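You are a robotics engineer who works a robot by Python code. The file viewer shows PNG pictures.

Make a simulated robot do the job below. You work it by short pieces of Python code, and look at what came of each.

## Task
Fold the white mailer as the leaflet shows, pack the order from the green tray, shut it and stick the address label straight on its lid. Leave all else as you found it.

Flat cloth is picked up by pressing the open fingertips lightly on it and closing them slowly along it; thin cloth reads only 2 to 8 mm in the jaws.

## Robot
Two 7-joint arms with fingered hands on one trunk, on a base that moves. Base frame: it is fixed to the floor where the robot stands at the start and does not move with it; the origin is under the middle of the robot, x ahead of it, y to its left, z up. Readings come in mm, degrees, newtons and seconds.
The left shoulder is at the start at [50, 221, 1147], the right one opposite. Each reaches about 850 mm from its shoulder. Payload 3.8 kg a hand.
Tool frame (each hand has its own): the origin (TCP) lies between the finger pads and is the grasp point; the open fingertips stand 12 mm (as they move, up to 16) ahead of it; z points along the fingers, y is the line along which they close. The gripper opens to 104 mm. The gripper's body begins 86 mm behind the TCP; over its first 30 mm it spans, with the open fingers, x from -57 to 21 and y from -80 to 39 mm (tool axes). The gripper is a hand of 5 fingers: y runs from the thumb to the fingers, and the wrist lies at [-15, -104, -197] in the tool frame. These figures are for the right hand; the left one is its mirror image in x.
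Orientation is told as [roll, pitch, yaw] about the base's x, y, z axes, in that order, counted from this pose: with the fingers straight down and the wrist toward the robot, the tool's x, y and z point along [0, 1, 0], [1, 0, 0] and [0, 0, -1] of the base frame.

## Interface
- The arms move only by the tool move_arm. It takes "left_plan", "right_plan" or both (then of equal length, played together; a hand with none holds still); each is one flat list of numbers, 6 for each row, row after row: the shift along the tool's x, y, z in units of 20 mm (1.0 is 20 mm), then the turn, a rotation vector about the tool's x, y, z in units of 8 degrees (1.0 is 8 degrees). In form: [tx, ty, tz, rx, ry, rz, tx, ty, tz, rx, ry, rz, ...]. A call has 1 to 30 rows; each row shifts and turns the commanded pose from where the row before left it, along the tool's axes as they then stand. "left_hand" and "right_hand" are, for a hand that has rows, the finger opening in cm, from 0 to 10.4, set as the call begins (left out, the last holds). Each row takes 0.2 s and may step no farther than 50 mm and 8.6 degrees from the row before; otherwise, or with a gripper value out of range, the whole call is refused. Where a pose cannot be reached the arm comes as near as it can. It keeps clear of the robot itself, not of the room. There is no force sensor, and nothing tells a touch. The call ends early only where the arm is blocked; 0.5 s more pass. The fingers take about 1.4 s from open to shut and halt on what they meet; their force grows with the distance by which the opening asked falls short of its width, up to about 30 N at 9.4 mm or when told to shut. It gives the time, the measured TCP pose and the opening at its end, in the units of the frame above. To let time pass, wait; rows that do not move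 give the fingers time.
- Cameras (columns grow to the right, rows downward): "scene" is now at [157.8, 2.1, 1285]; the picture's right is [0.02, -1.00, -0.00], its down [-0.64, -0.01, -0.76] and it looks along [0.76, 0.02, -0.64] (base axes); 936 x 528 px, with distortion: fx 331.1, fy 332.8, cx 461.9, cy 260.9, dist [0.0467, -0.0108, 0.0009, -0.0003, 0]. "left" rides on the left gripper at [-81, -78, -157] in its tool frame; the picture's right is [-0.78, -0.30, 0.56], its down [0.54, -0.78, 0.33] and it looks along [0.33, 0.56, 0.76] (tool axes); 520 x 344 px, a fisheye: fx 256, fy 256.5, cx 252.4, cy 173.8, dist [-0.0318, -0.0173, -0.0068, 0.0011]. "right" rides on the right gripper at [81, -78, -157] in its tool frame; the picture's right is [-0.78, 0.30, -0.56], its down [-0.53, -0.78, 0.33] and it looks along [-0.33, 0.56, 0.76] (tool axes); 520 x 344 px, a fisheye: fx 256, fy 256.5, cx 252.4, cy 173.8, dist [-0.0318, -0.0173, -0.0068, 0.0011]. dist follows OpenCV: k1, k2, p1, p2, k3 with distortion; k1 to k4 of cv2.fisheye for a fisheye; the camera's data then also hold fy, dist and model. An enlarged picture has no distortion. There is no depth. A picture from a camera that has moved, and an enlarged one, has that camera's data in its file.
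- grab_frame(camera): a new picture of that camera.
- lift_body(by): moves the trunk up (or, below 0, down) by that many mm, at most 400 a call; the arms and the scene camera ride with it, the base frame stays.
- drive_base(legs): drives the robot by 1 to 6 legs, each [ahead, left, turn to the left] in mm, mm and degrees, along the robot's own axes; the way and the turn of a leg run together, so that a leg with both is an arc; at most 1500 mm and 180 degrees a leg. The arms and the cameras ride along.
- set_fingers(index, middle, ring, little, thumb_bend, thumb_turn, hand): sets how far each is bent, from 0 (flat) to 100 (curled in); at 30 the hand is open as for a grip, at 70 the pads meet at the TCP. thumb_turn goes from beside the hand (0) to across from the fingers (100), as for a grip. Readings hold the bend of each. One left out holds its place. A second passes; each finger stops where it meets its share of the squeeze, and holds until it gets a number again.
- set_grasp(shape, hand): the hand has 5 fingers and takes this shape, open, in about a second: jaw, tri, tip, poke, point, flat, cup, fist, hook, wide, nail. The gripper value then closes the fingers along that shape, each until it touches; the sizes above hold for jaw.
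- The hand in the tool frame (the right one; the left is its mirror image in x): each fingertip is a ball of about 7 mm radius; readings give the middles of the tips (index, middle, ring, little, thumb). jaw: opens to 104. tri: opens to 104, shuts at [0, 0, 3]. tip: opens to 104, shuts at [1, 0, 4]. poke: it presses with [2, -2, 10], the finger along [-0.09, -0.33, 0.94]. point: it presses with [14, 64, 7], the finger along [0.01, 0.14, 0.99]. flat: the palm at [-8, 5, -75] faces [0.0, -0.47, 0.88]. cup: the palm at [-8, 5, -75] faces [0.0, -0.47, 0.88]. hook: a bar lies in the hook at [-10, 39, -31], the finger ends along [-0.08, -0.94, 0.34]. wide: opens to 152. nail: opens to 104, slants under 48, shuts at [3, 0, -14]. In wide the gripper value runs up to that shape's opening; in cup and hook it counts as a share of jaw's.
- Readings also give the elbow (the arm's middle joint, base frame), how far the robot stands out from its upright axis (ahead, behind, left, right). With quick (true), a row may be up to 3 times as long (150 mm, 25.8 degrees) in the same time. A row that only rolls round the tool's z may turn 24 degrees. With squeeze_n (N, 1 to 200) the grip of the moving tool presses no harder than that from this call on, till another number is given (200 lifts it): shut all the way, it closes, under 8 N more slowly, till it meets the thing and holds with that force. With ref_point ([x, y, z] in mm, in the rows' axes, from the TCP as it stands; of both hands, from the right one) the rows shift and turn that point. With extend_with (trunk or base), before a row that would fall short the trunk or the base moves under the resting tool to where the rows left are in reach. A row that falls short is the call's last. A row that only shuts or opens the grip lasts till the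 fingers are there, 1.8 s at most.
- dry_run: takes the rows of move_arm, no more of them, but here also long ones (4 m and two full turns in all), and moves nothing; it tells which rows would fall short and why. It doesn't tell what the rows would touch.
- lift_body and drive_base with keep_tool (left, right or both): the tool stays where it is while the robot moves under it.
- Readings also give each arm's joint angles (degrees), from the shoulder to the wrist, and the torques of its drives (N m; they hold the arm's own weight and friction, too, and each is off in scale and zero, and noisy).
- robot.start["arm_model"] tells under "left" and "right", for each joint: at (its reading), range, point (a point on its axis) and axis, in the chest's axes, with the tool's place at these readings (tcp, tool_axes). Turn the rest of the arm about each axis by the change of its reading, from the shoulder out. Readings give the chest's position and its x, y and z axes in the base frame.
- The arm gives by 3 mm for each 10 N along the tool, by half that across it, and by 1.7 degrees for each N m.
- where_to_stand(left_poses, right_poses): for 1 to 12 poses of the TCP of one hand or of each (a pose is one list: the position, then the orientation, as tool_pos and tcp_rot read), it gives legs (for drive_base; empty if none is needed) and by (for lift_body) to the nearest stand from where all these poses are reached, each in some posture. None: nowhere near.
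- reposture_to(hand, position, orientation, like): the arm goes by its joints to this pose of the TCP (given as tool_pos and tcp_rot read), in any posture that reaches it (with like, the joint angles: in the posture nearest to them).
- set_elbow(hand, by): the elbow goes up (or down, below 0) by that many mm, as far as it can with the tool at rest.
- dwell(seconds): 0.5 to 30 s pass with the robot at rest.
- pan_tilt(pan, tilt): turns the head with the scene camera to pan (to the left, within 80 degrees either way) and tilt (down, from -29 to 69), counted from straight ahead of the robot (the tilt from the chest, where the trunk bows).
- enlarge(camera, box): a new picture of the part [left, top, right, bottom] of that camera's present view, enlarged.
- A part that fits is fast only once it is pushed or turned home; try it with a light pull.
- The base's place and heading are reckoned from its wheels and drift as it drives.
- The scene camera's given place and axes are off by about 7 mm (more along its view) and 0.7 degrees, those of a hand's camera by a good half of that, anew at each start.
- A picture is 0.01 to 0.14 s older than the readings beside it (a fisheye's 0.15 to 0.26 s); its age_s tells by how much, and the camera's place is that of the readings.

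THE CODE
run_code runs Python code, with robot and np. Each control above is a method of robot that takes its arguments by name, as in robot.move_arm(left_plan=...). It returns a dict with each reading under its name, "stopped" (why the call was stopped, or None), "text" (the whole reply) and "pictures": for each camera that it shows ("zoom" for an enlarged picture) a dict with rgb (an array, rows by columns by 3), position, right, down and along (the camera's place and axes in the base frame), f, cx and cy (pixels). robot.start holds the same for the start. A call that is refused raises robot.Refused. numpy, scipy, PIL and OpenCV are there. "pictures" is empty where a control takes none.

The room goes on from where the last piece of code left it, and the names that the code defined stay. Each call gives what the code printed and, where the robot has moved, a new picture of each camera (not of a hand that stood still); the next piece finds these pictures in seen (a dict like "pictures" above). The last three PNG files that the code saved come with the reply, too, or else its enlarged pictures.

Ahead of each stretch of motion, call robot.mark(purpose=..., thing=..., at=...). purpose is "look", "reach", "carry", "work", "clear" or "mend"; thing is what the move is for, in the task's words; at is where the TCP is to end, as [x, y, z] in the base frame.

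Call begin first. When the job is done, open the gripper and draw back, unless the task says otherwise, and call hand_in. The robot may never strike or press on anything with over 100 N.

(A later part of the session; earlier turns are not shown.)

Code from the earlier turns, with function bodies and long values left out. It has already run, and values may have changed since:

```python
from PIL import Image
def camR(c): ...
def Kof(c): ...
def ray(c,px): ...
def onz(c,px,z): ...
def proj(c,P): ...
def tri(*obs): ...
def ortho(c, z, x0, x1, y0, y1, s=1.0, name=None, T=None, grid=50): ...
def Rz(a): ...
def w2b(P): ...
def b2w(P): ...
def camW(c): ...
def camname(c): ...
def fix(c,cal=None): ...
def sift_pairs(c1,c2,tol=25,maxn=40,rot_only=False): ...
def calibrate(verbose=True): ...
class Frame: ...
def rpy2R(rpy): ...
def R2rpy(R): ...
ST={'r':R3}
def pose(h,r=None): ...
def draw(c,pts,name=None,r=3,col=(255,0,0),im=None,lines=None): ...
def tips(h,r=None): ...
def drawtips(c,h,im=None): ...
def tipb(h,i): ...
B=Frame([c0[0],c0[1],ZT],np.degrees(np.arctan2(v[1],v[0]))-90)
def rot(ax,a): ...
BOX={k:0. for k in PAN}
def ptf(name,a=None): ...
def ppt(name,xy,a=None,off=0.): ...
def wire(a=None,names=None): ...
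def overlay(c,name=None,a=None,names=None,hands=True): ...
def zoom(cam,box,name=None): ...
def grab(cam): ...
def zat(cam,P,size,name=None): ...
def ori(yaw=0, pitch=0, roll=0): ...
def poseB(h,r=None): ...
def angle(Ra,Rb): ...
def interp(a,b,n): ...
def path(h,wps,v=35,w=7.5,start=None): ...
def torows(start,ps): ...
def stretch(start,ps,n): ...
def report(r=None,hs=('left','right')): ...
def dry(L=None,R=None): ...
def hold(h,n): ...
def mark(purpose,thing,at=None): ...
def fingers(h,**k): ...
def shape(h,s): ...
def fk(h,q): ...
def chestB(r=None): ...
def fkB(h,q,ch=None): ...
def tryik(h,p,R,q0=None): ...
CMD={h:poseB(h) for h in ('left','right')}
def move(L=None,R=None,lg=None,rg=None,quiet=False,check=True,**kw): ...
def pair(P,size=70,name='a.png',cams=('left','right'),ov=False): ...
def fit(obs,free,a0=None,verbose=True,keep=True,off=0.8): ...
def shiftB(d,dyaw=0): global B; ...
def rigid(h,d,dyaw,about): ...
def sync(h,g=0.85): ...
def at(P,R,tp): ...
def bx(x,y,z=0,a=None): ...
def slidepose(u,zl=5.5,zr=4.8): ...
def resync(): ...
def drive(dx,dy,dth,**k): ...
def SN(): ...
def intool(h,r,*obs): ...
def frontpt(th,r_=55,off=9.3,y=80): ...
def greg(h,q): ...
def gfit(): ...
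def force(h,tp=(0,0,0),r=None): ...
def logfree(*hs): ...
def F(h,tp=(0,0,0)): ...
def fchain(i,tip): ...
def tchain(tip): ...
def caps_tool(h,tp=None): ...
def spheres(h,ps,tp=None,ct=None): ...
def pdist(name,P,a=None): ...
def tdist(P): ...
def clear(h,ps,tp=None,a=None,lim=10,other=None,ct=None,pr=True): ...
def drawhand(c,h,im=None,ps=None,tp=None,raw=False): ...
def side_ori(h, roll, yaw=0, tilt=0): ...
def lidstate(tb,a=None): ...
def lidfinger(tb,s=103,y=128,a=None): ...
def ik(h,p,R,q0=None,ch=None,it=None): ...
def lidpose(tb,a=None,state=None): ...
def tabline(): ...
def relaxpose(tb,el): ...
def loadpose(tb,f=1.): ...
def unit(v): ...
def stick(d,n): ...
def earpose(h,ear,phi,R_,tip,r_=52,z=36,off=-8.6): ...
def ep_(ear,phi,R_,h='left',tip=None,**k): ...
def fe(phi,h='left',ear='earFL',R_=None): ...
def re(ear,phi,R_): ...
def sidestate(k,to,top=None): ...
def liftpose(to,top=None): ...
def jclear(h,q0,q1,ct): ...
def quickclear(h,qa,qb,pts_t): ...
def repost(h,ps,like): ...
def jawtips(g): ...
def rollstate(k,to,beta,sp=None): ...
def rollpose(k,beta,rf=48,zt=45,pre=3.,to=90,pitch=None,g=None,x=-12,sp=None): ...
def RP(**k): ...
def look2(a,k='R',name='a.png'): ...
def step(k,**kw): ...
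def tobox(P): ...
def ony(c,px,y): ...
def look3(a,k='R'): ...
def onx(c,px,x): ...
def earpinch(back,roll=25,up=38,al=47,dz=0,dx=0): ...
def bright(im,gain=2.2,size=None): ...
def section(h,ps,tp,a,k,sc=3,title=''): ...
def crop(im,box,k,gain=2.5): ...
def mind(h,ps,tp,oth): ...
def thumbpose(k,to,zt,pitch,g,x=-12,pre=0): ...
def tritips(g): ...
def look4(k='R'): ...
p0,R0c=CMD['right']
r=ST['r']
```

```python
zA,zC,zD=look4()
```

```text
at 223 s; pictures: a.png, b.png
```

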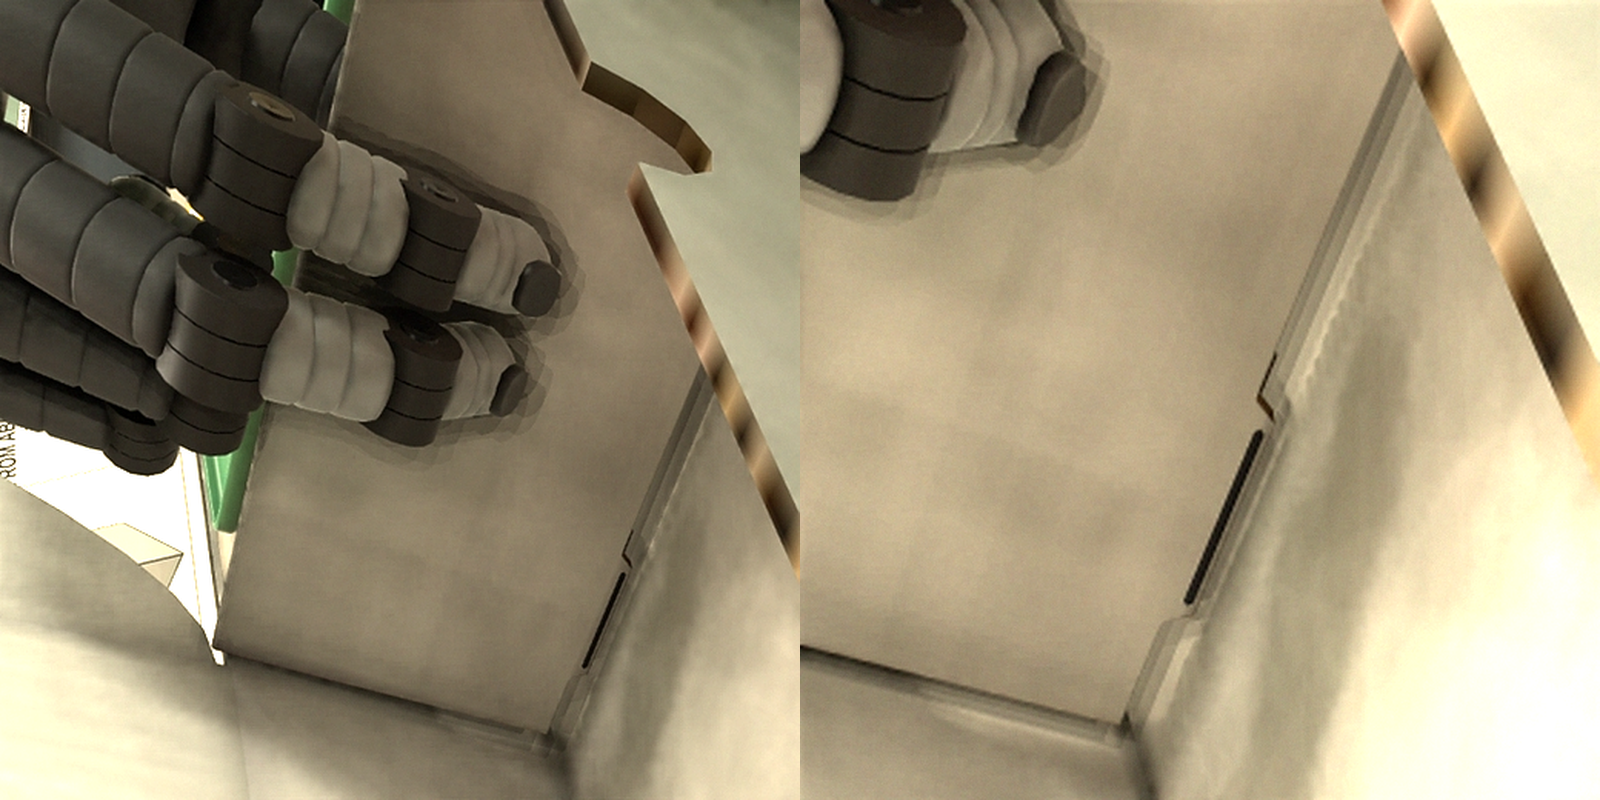

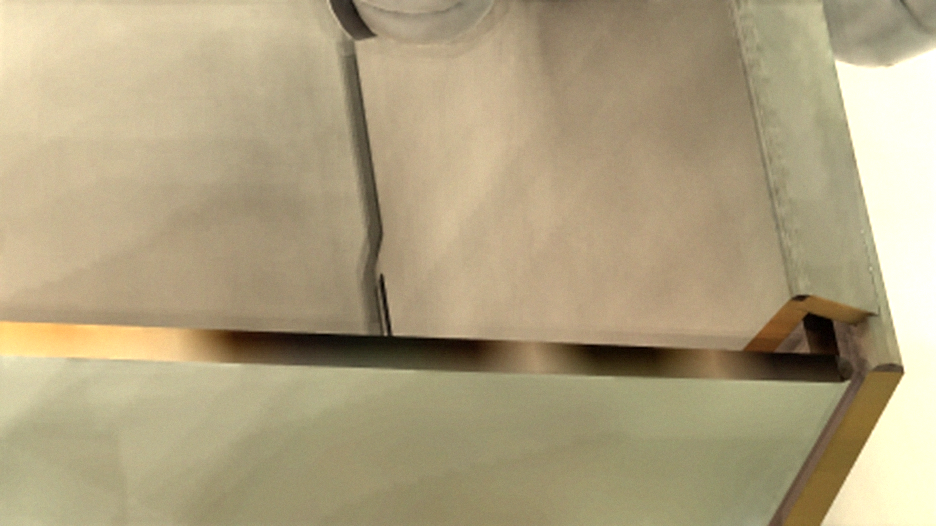

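```python
BOX['x']+=1.5
p1=np.array([-5.5,-121.5,39.3]);R1=ori(90+BOX['yaw'],11)
mark('mend','mailer right side wall (press tabs home)',p1+[0,0,-1.5])
move(R=[(p1+np.array([0,0,d]),R1) for d in (2,-3,-7,-10,-10,-10)],rg=0,squeeze_n=8,quiet=True)
r=ST['r'];print(r['right_finger_gap'],r['right_fingertips'],poseB('right')[0],poseB('right')[0]-CMD['right'][0],force('right'),force('left'))
```

```text
12.3 [[8.6, 12.4, 3.8], [-8.7, 13.8, 3.2], [-25.2, -3.9, -61.6], [-35.6, -7.8, -65.9], [0.6, -10.6, 1.9]] [  -5.3 -121.    39.3] [ 0.2  0.5 10. ] [ -4.6  -3.7 -22.4] [-2.5  0.3 -5.1]
at 225 s; pictures: scene, right
```

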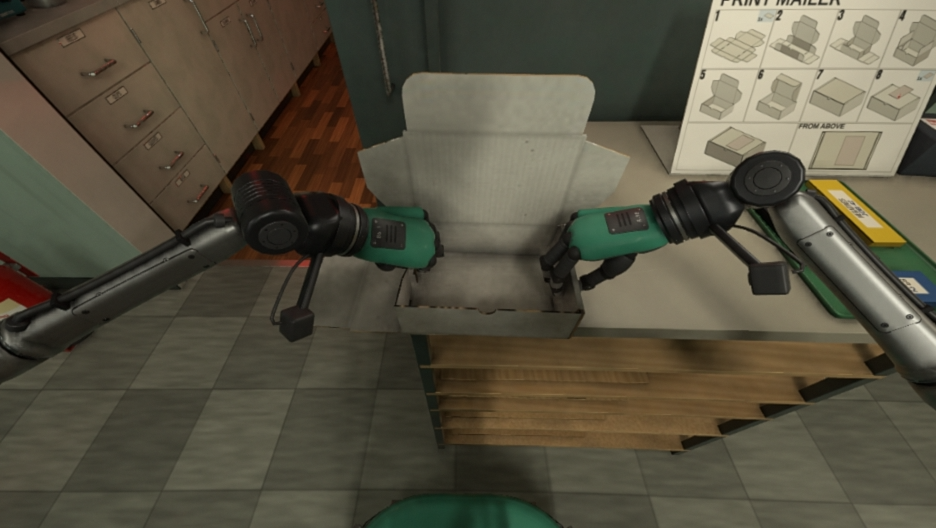

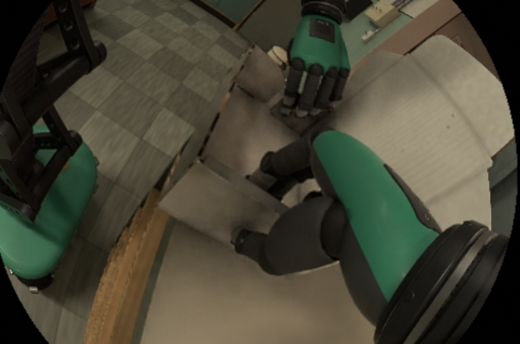

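```python
zA,zC,zD=look4()
```

```text
at 225 s; pictures: a.png, b.png
```

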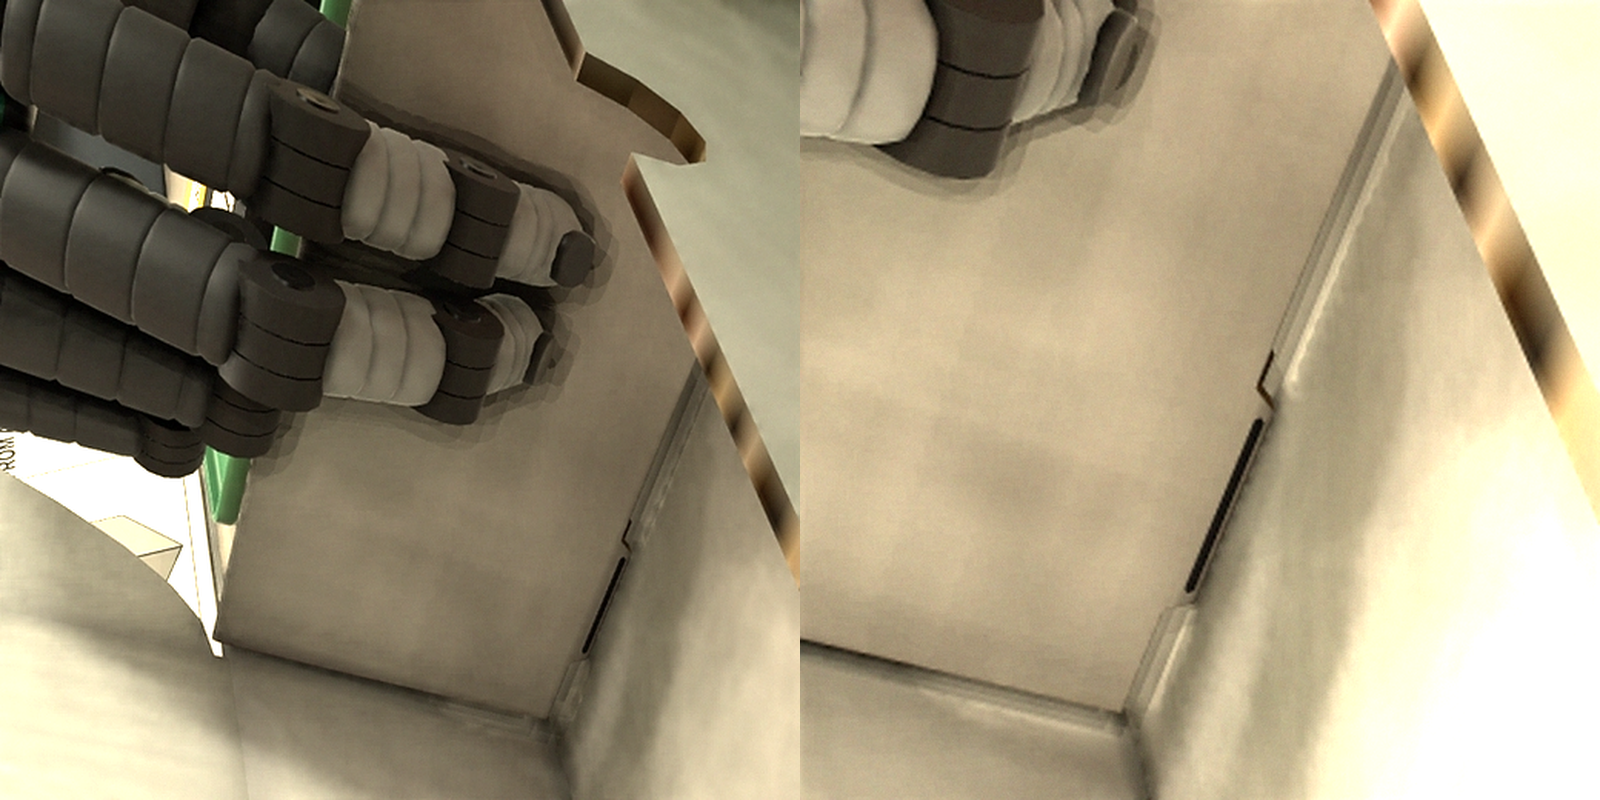

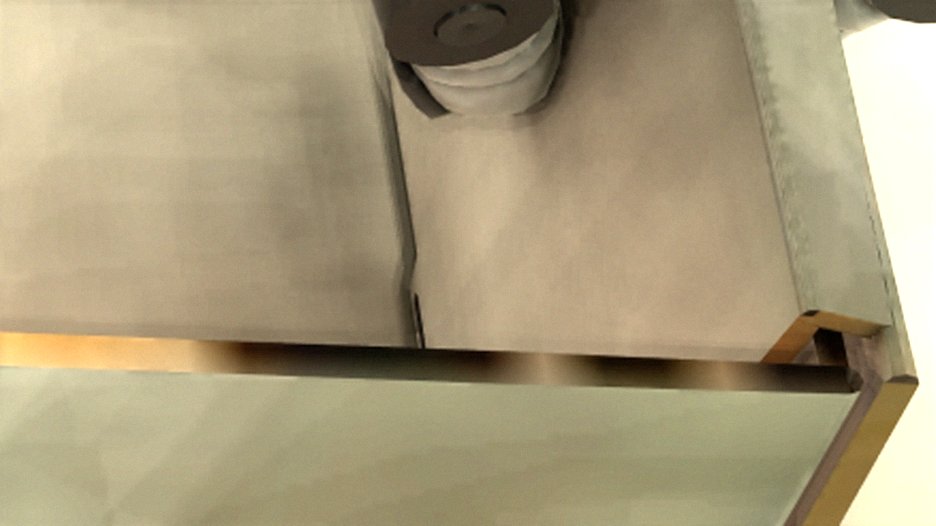

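```python
move(R=[(p1+np.array([0,1,d]),R1) for d in (-9,-9,-9)],rg=0,squeeze_n=26,quiet=True)
r=ST['r'];print(r['right_finger_gap'],r['right_fingertips'],poseB('right')[0],poseB('right')[0]-CMD['right'][0],force('right'),force('left'))
```

```text
9.3 [[10.4, 10.6, 3.2], [-9.0, 10.4, 2.6], [-26.1, -2.1, -63.0], [-36.3, -7.0, -68.8], [-0.7, -9.9, 2.2]] [  -5.1 -120.7   38.8] [ 0.4 -0.2  8.5] [ -4.4  -2.4 -21.4] [-2.2 -0.1 -5. ]
at 226 s; pictures: scene
```

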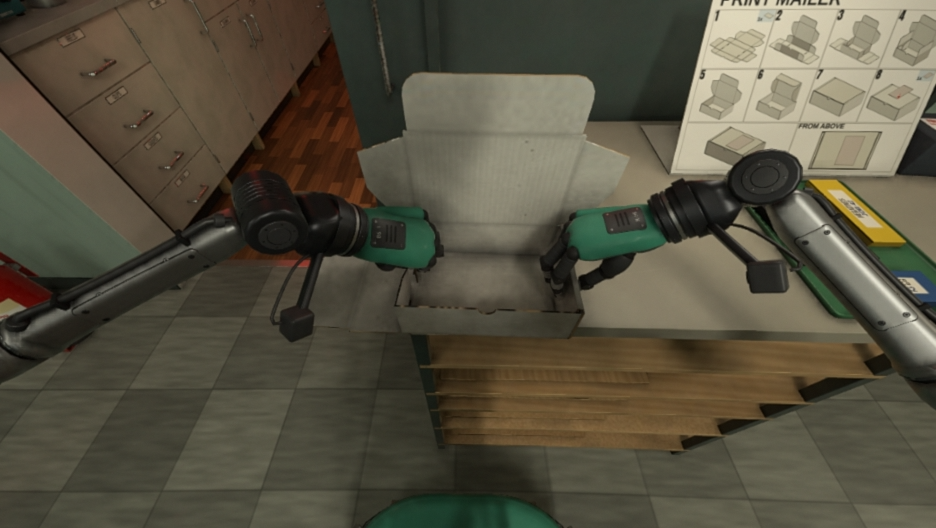

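```python
zA,zC,zD=look4()
```

```text
at 226 s; pictures: a.png, b.png
```

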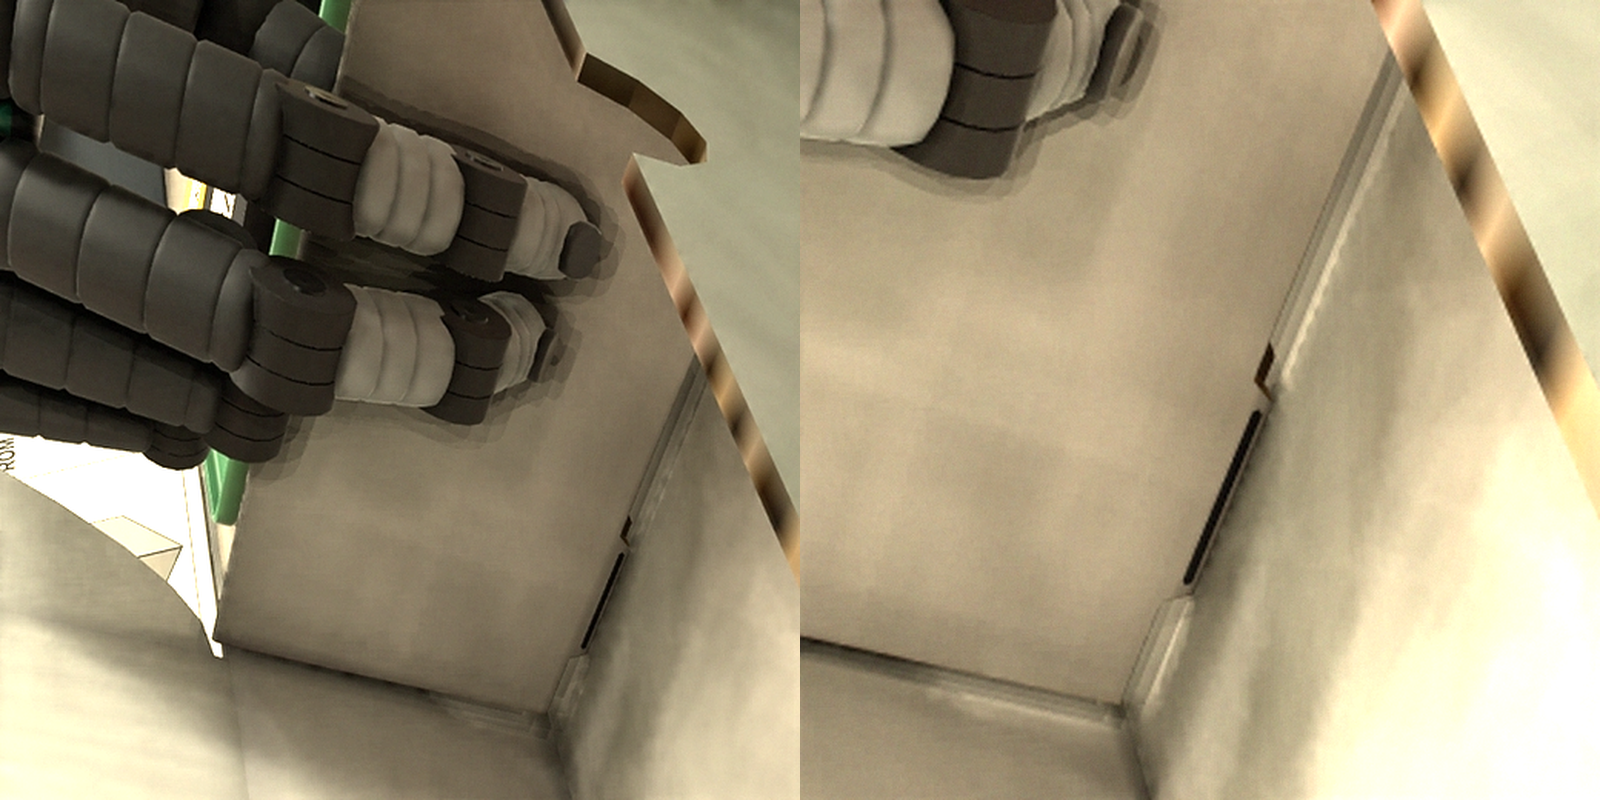

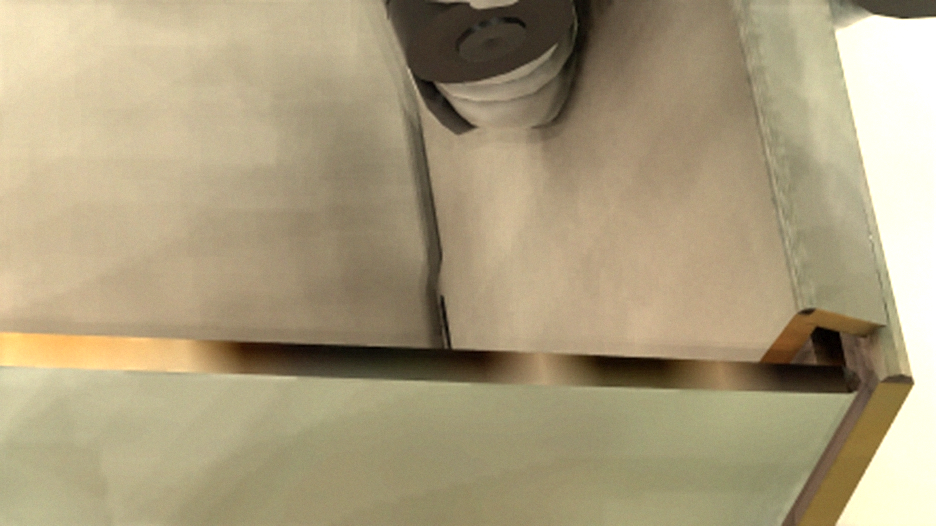

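```python
move(R=[(p1+np.array([0,1,d]),R1) for d in (-5,-2,-2)],squeeze_n=30,quiet=True)
r=ST['r'];print(r['right_finger_gap'],r['right_fingertips'],poseB('right')[0],poseB('right')[0]-CMD['right'][0],force('right'),force('left'))
```

```text
7.9 [[6.2, 9.1, 3.5], [-7.5, 8.7, 2.2], [-26.1, -2.1, -63.0], [-36.6, -6.6, -70.1], [-0.7, -9.9, 2.2]] [  -5.5 -120.9   39.2] [-0.  -0.4  1.9] [-4.3 -1.6 -7.5] [-1.1  0.5 -4.7]
at 226 s; pictures: scene
```

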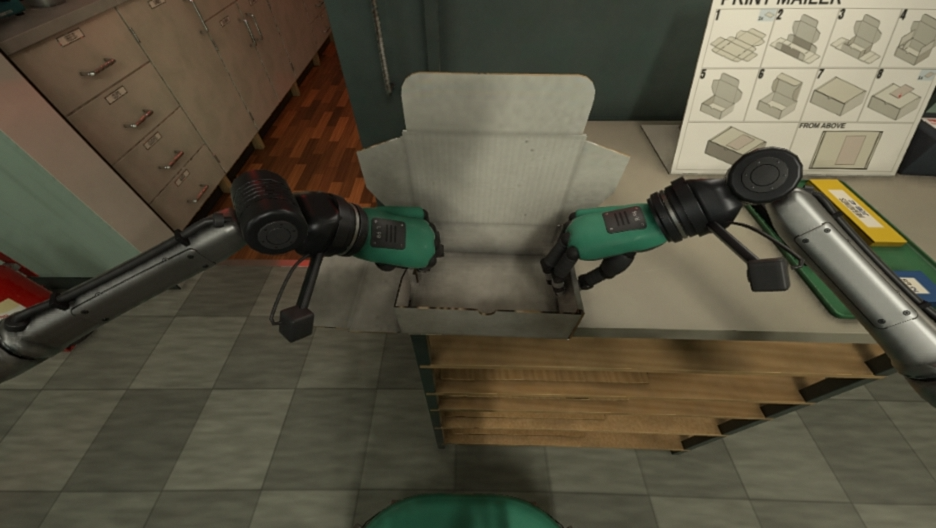

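```python
zA,zC,zD=look4()
```

```text
at 226 s; pictures: a.png, b.png
```

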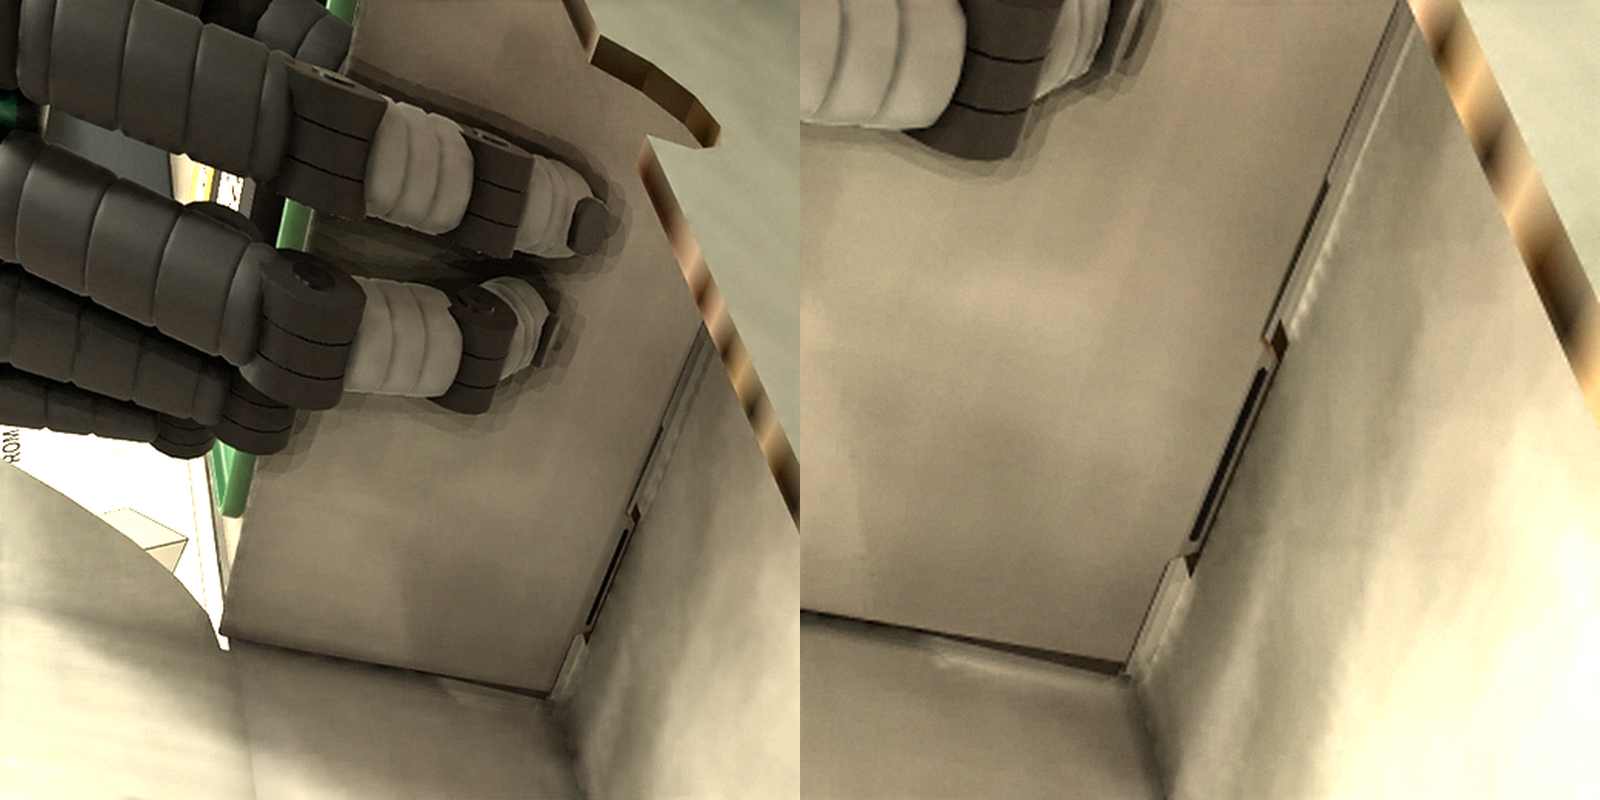

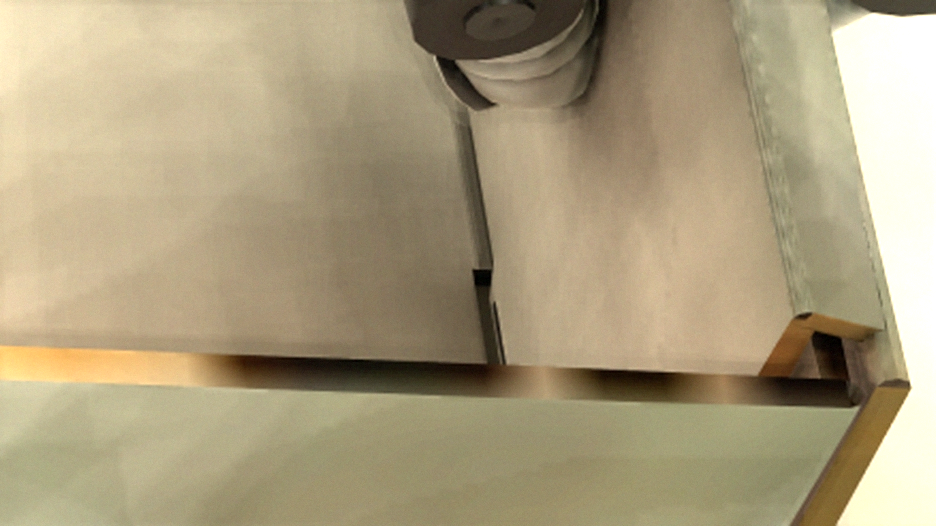

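```python
mark('work','mailer right side wall (press tabs home)',p1+[0,0,-2])
move(R=[(p1+np.array([1,1.5,d]),R1) for d in (-7,-12,-17,-21)+(-21,)*8],rg=0,squeeze_n=8,quiet=True)
r=ST['r'];print(r['right_finger_gap'],r['right_fingertips'],poseB('right')[0],poseB('right')[0]-CMD['right'][0],force('right'),force('left'))
```

```text
9.9 [[8.2, 8.7, 2.9], [-8.1, 9.3, 2.7], [-26.1, -2.1, -63.0], [-36.6, -6.6, -70.1], [1.5, -12.2, 3.5]] [  -5.  -118.3   37.9] [-0.5  1.7 19.6] [ -4.8   0.7 -40.1] [-3.8 -0.4 -3.4]
at 229 s; pictures: scene
```

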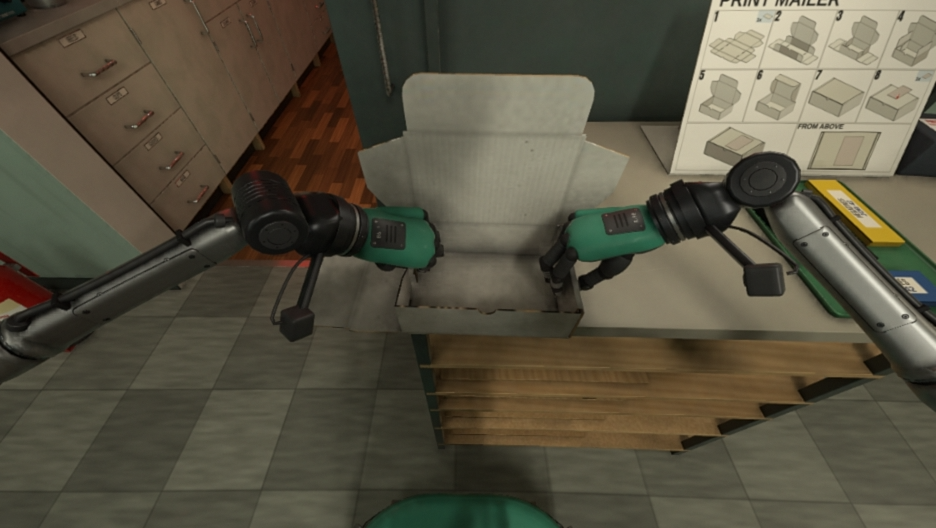

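```python
zA,zC,zD=look4()
```

```text
at 229 s; pictures: a.png, b.png
```

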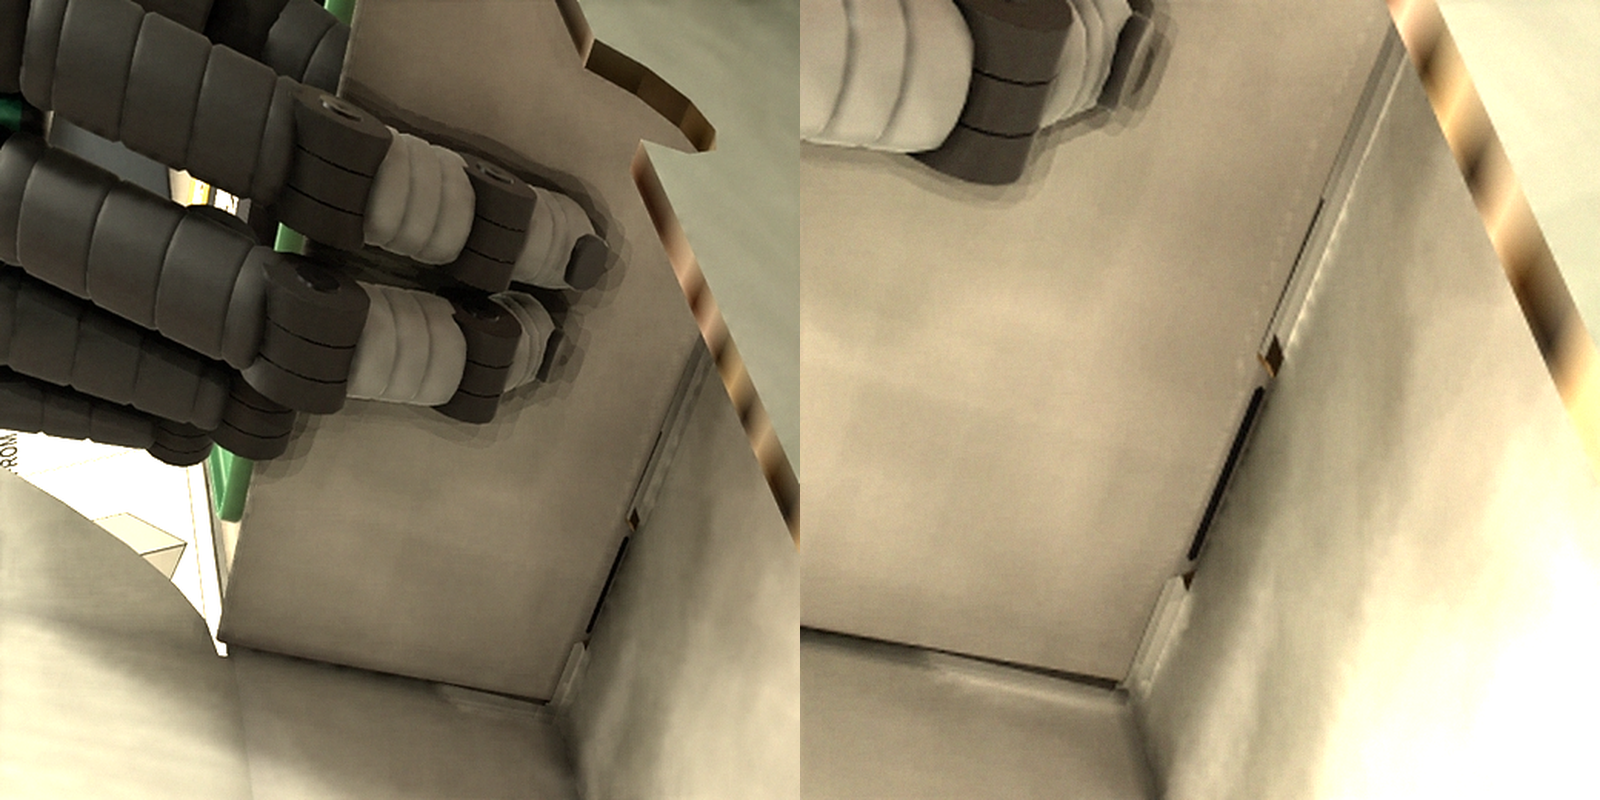

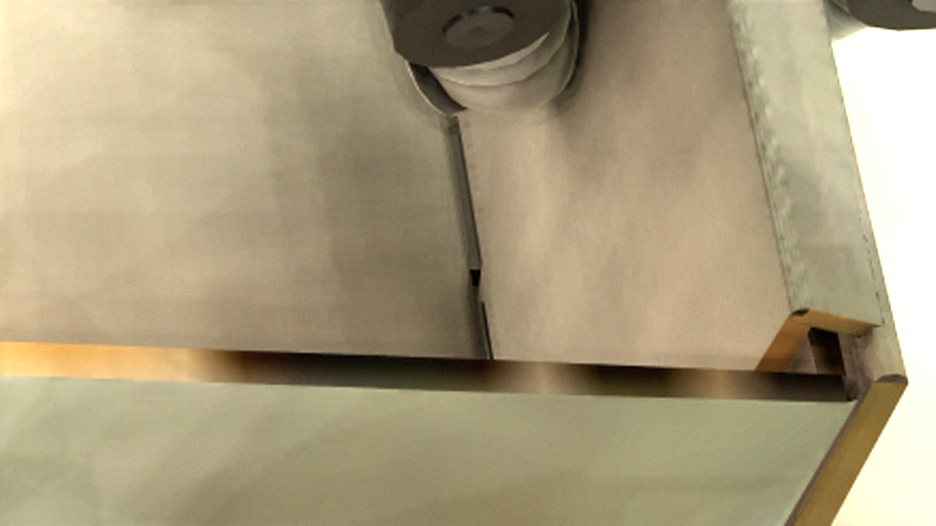

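```python
A=[onx(zC,p,-71) for p in [(878,325),(810,310),(790,316),(755,371)]];d=A[1]-A[0];print(np.array(A),np.degrees(np.arctan2(d[1],d[2])),np.linalg.norm(d))
cD=B.cam(zD);P1=onz(cD,np.array([470,370])/800*520,2);P2=onz(cD,np.array([388,570])/800*520,2)
q1=zat('left',P1,20);q2=zat('left',P2,20)
Image.fromarray(np.hstack([np.array(bright(q['rgb'],3,(780,780))) for q in (q1,q2)])).save('a.png')
P3=onx(zA,np.array([222,640])/800*520,72);P3=bx(*P3);q3=zat('left',P3,26);bright(q3['rgb'],2,(900,900)).save('b.png')
q4=zat('right',bx(-68,-110,66),30);bright(q4['rgb'],2,(900,900)).save('c.png')
```

```text
[[ -71.  -114.    75.5]
 [ -71.  -108.6   77. ]
 [ -71.  -107.4   76.1]
 [ -71.  -106.9   68.2]] 74.2861173502837 5.595680087608735
at 229 s; pictures: a.png, b.png, c.png
```

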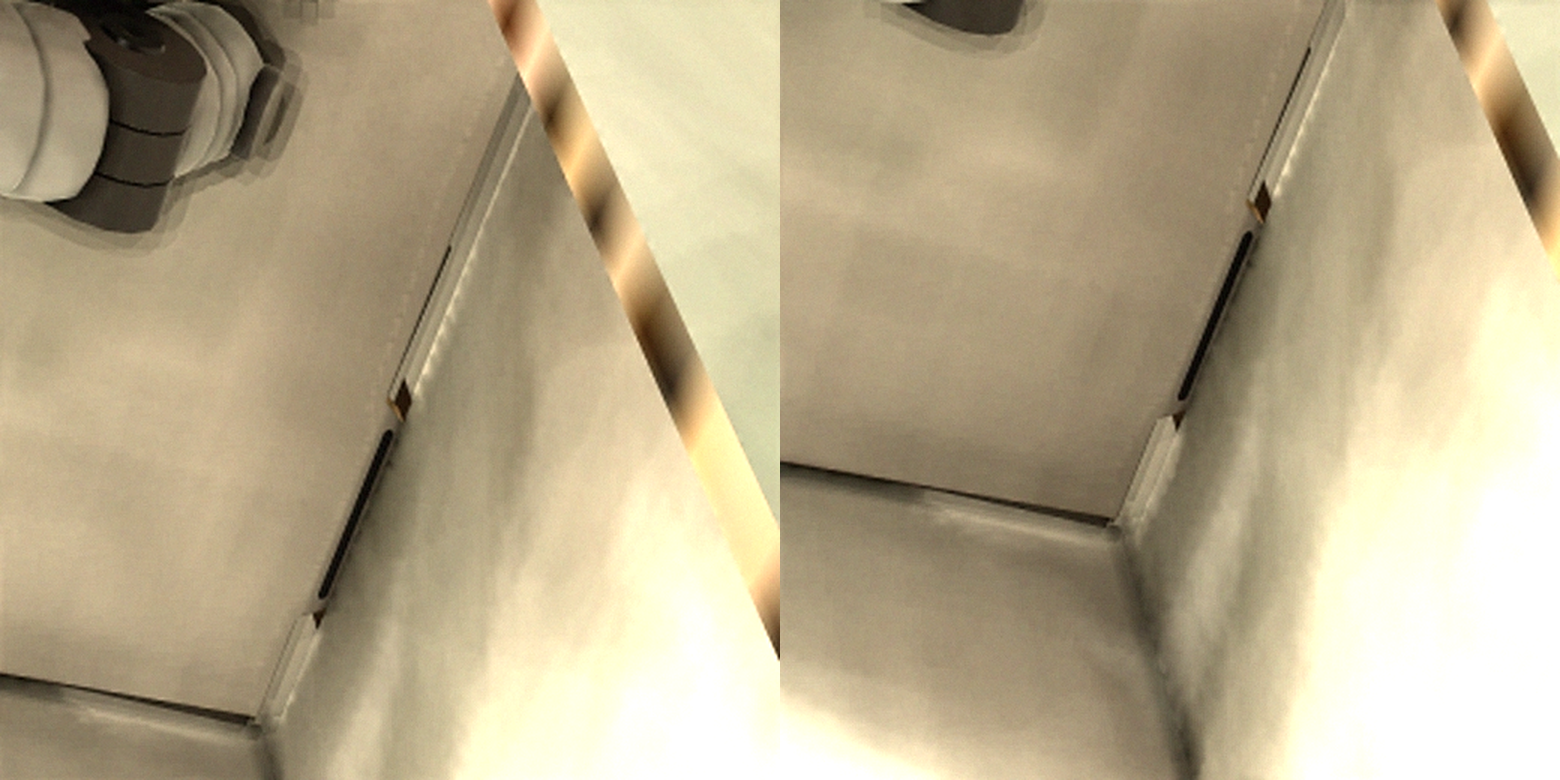

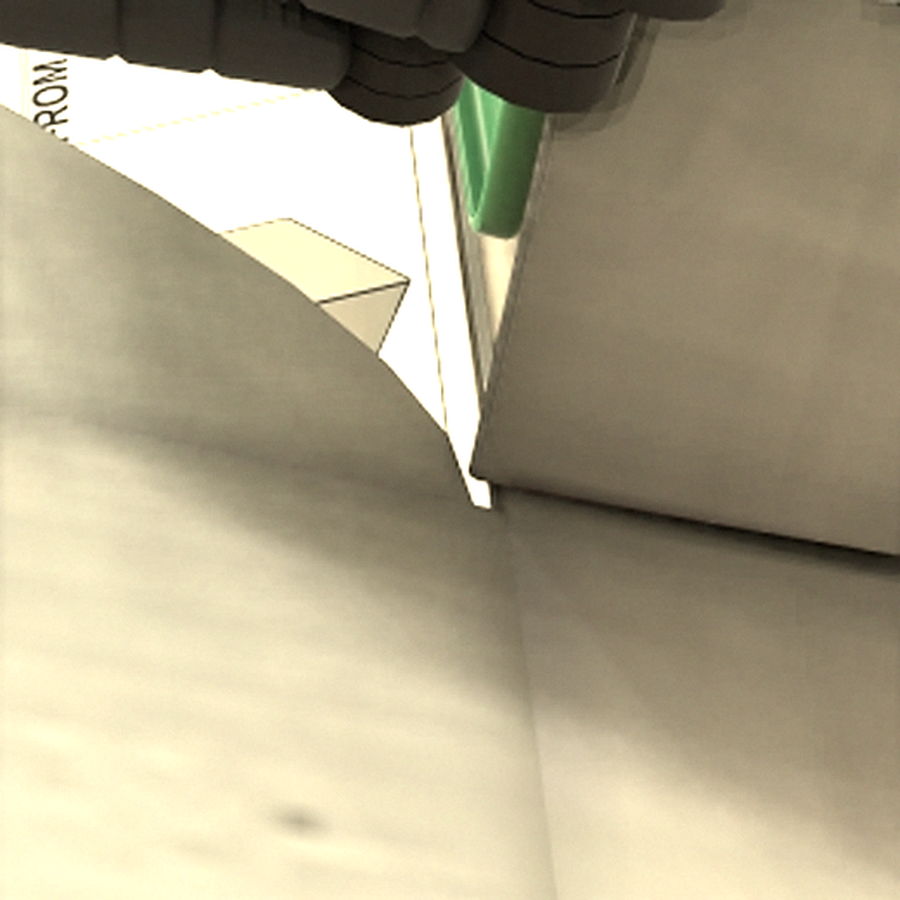

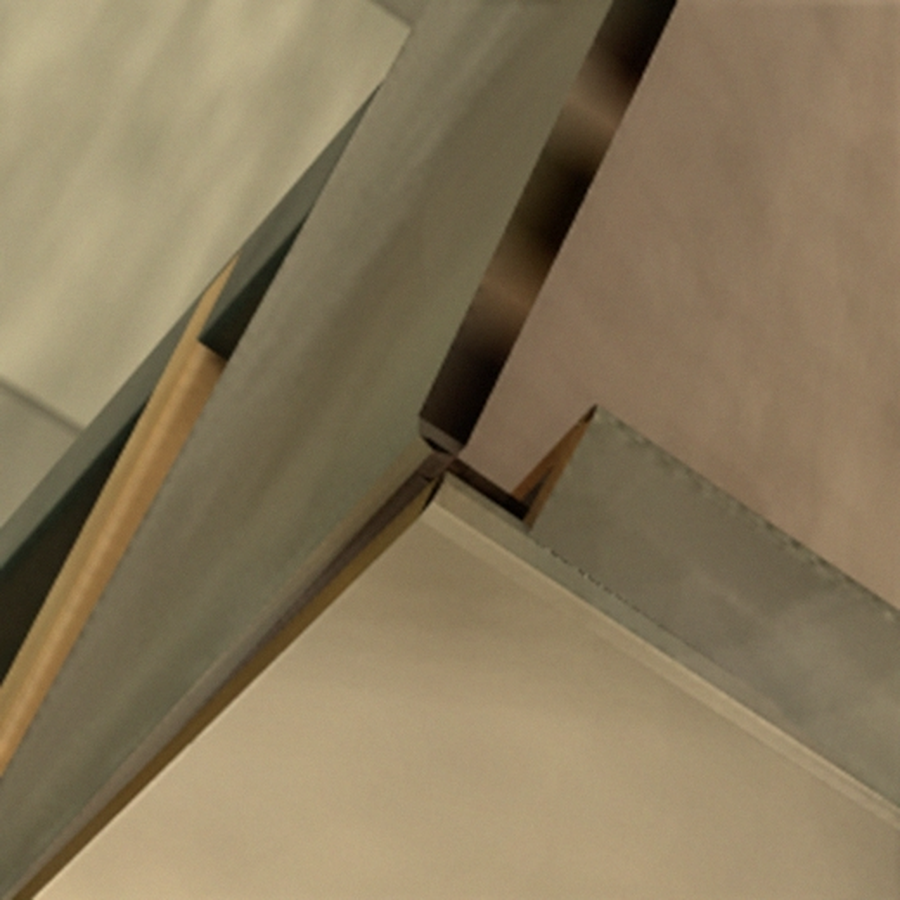

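```python
mark('clear','mailer right side wall',p1+[0,1,7])
move(R=[(p1+np.array([0.5,1.5,d]),R1) for d in (-13,-5,0)],quiet=True)
move(R=[(p1+np.array([0,1.5,d]),R1) for d in (0,1,4,7)],rg=2.8,quiet=True)
r=ST['r'];print(r['right_finger_gap'],r['right_fingertips'],force('right'),force('left'))
```

```text
29.6 [[8.7, 20.6, 3.2], [-8.6, 21.3, 4.3], [-25.2, -6.5, -50.7], [-35.3, -9.5, -61.9], [-0.6, -21.8, 2.5]] [-0.2 -0.2 -0.1] [-0.3 -0.1 -4.3]
at 232 s; pictures: scene, right
```

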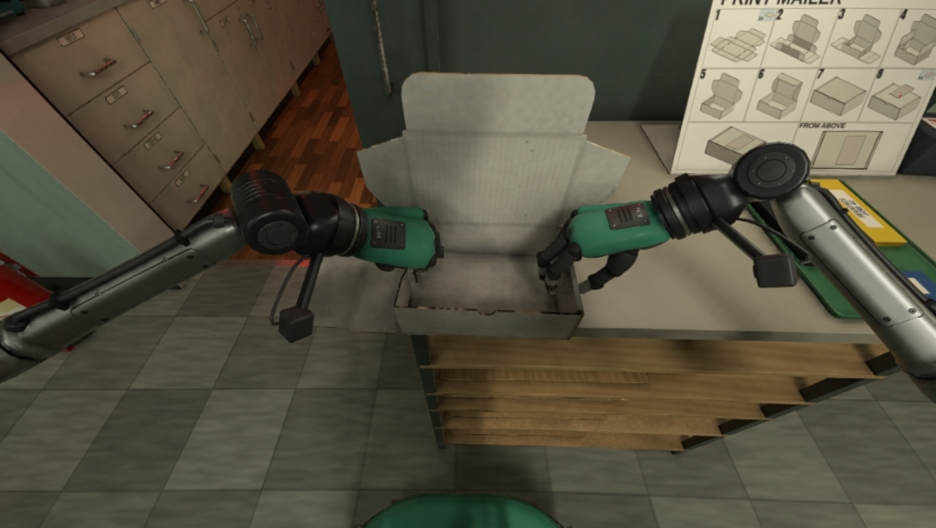

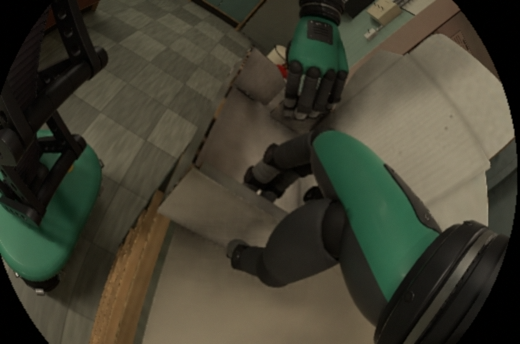

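```python
zA,zC,zD=look4()
```

```text
at 232 s; pictures: a.png, b.png
```

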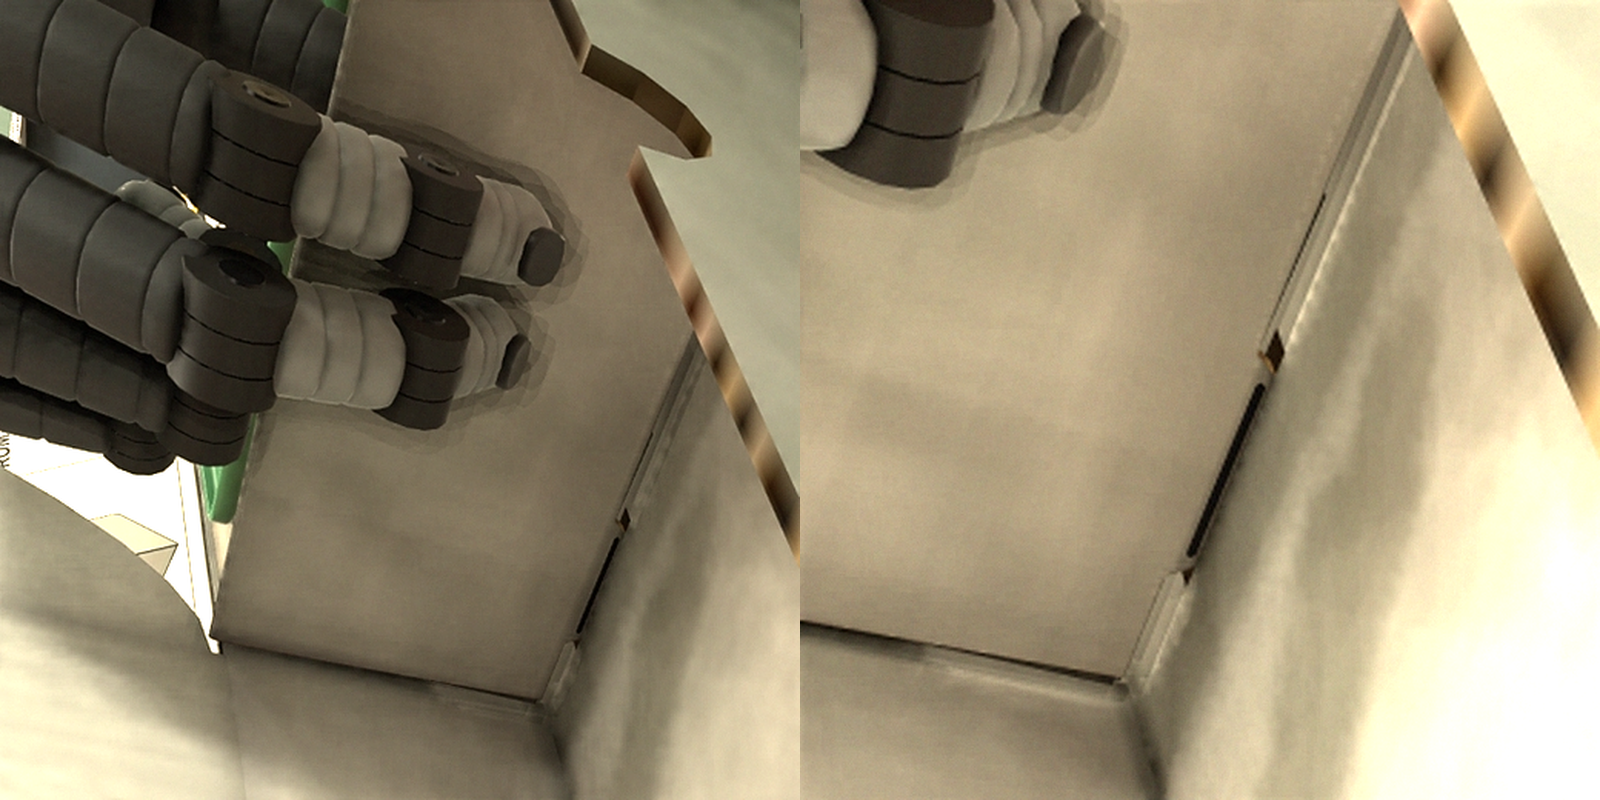

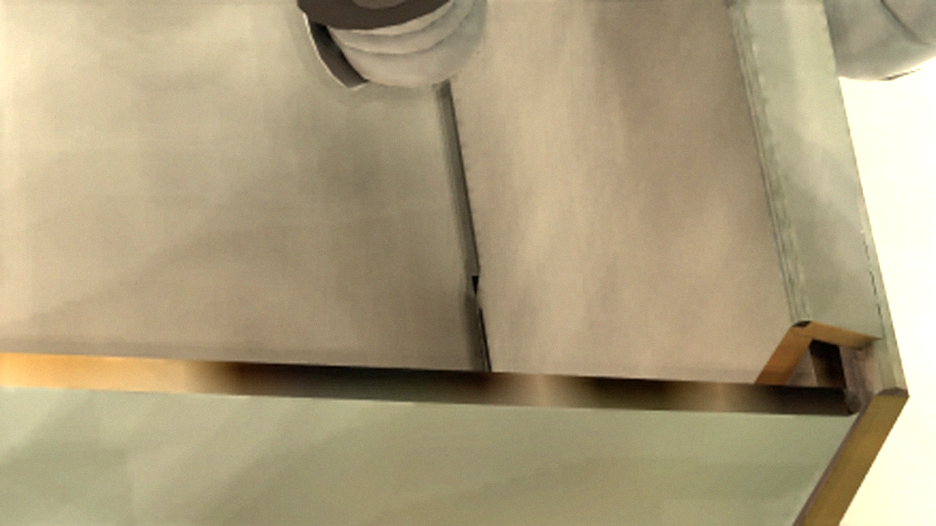

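```python
BOX.update(outR=90,spR=74,inR=105)
S=SN();zC=zat('scene',bx(0,30,30),460);overlay(zC,'a.png',hands=False)
c=B.cam(grab('scene'))
for px in [(205,262),(85,320),(0,275),(375,262),(0,130)]: print(px,onz(c,px,-851))
Image.fromarray(c['rgb']).save('b.png');print(chestB())
```

```text
(205, 262) [ 721.1 1288.7 -851. ]
(85, 320) [ 400.4 1611.2 -851. ]
(0, 275) [ 619.1 2158.5 -851. ]
(375, 262) [ 746.  476. -851.]
(0, 130) [1824.3 3243.3 -851. ]
(array([-407.9,    8.4,  302.4]), array([[ 1. , -0. ,  0.1],
       [ 0. ,  1. ,  0. ],
       [-0.1, -0. ,  1. ]]))
at 232 s; pictures: a.png, b.png
```

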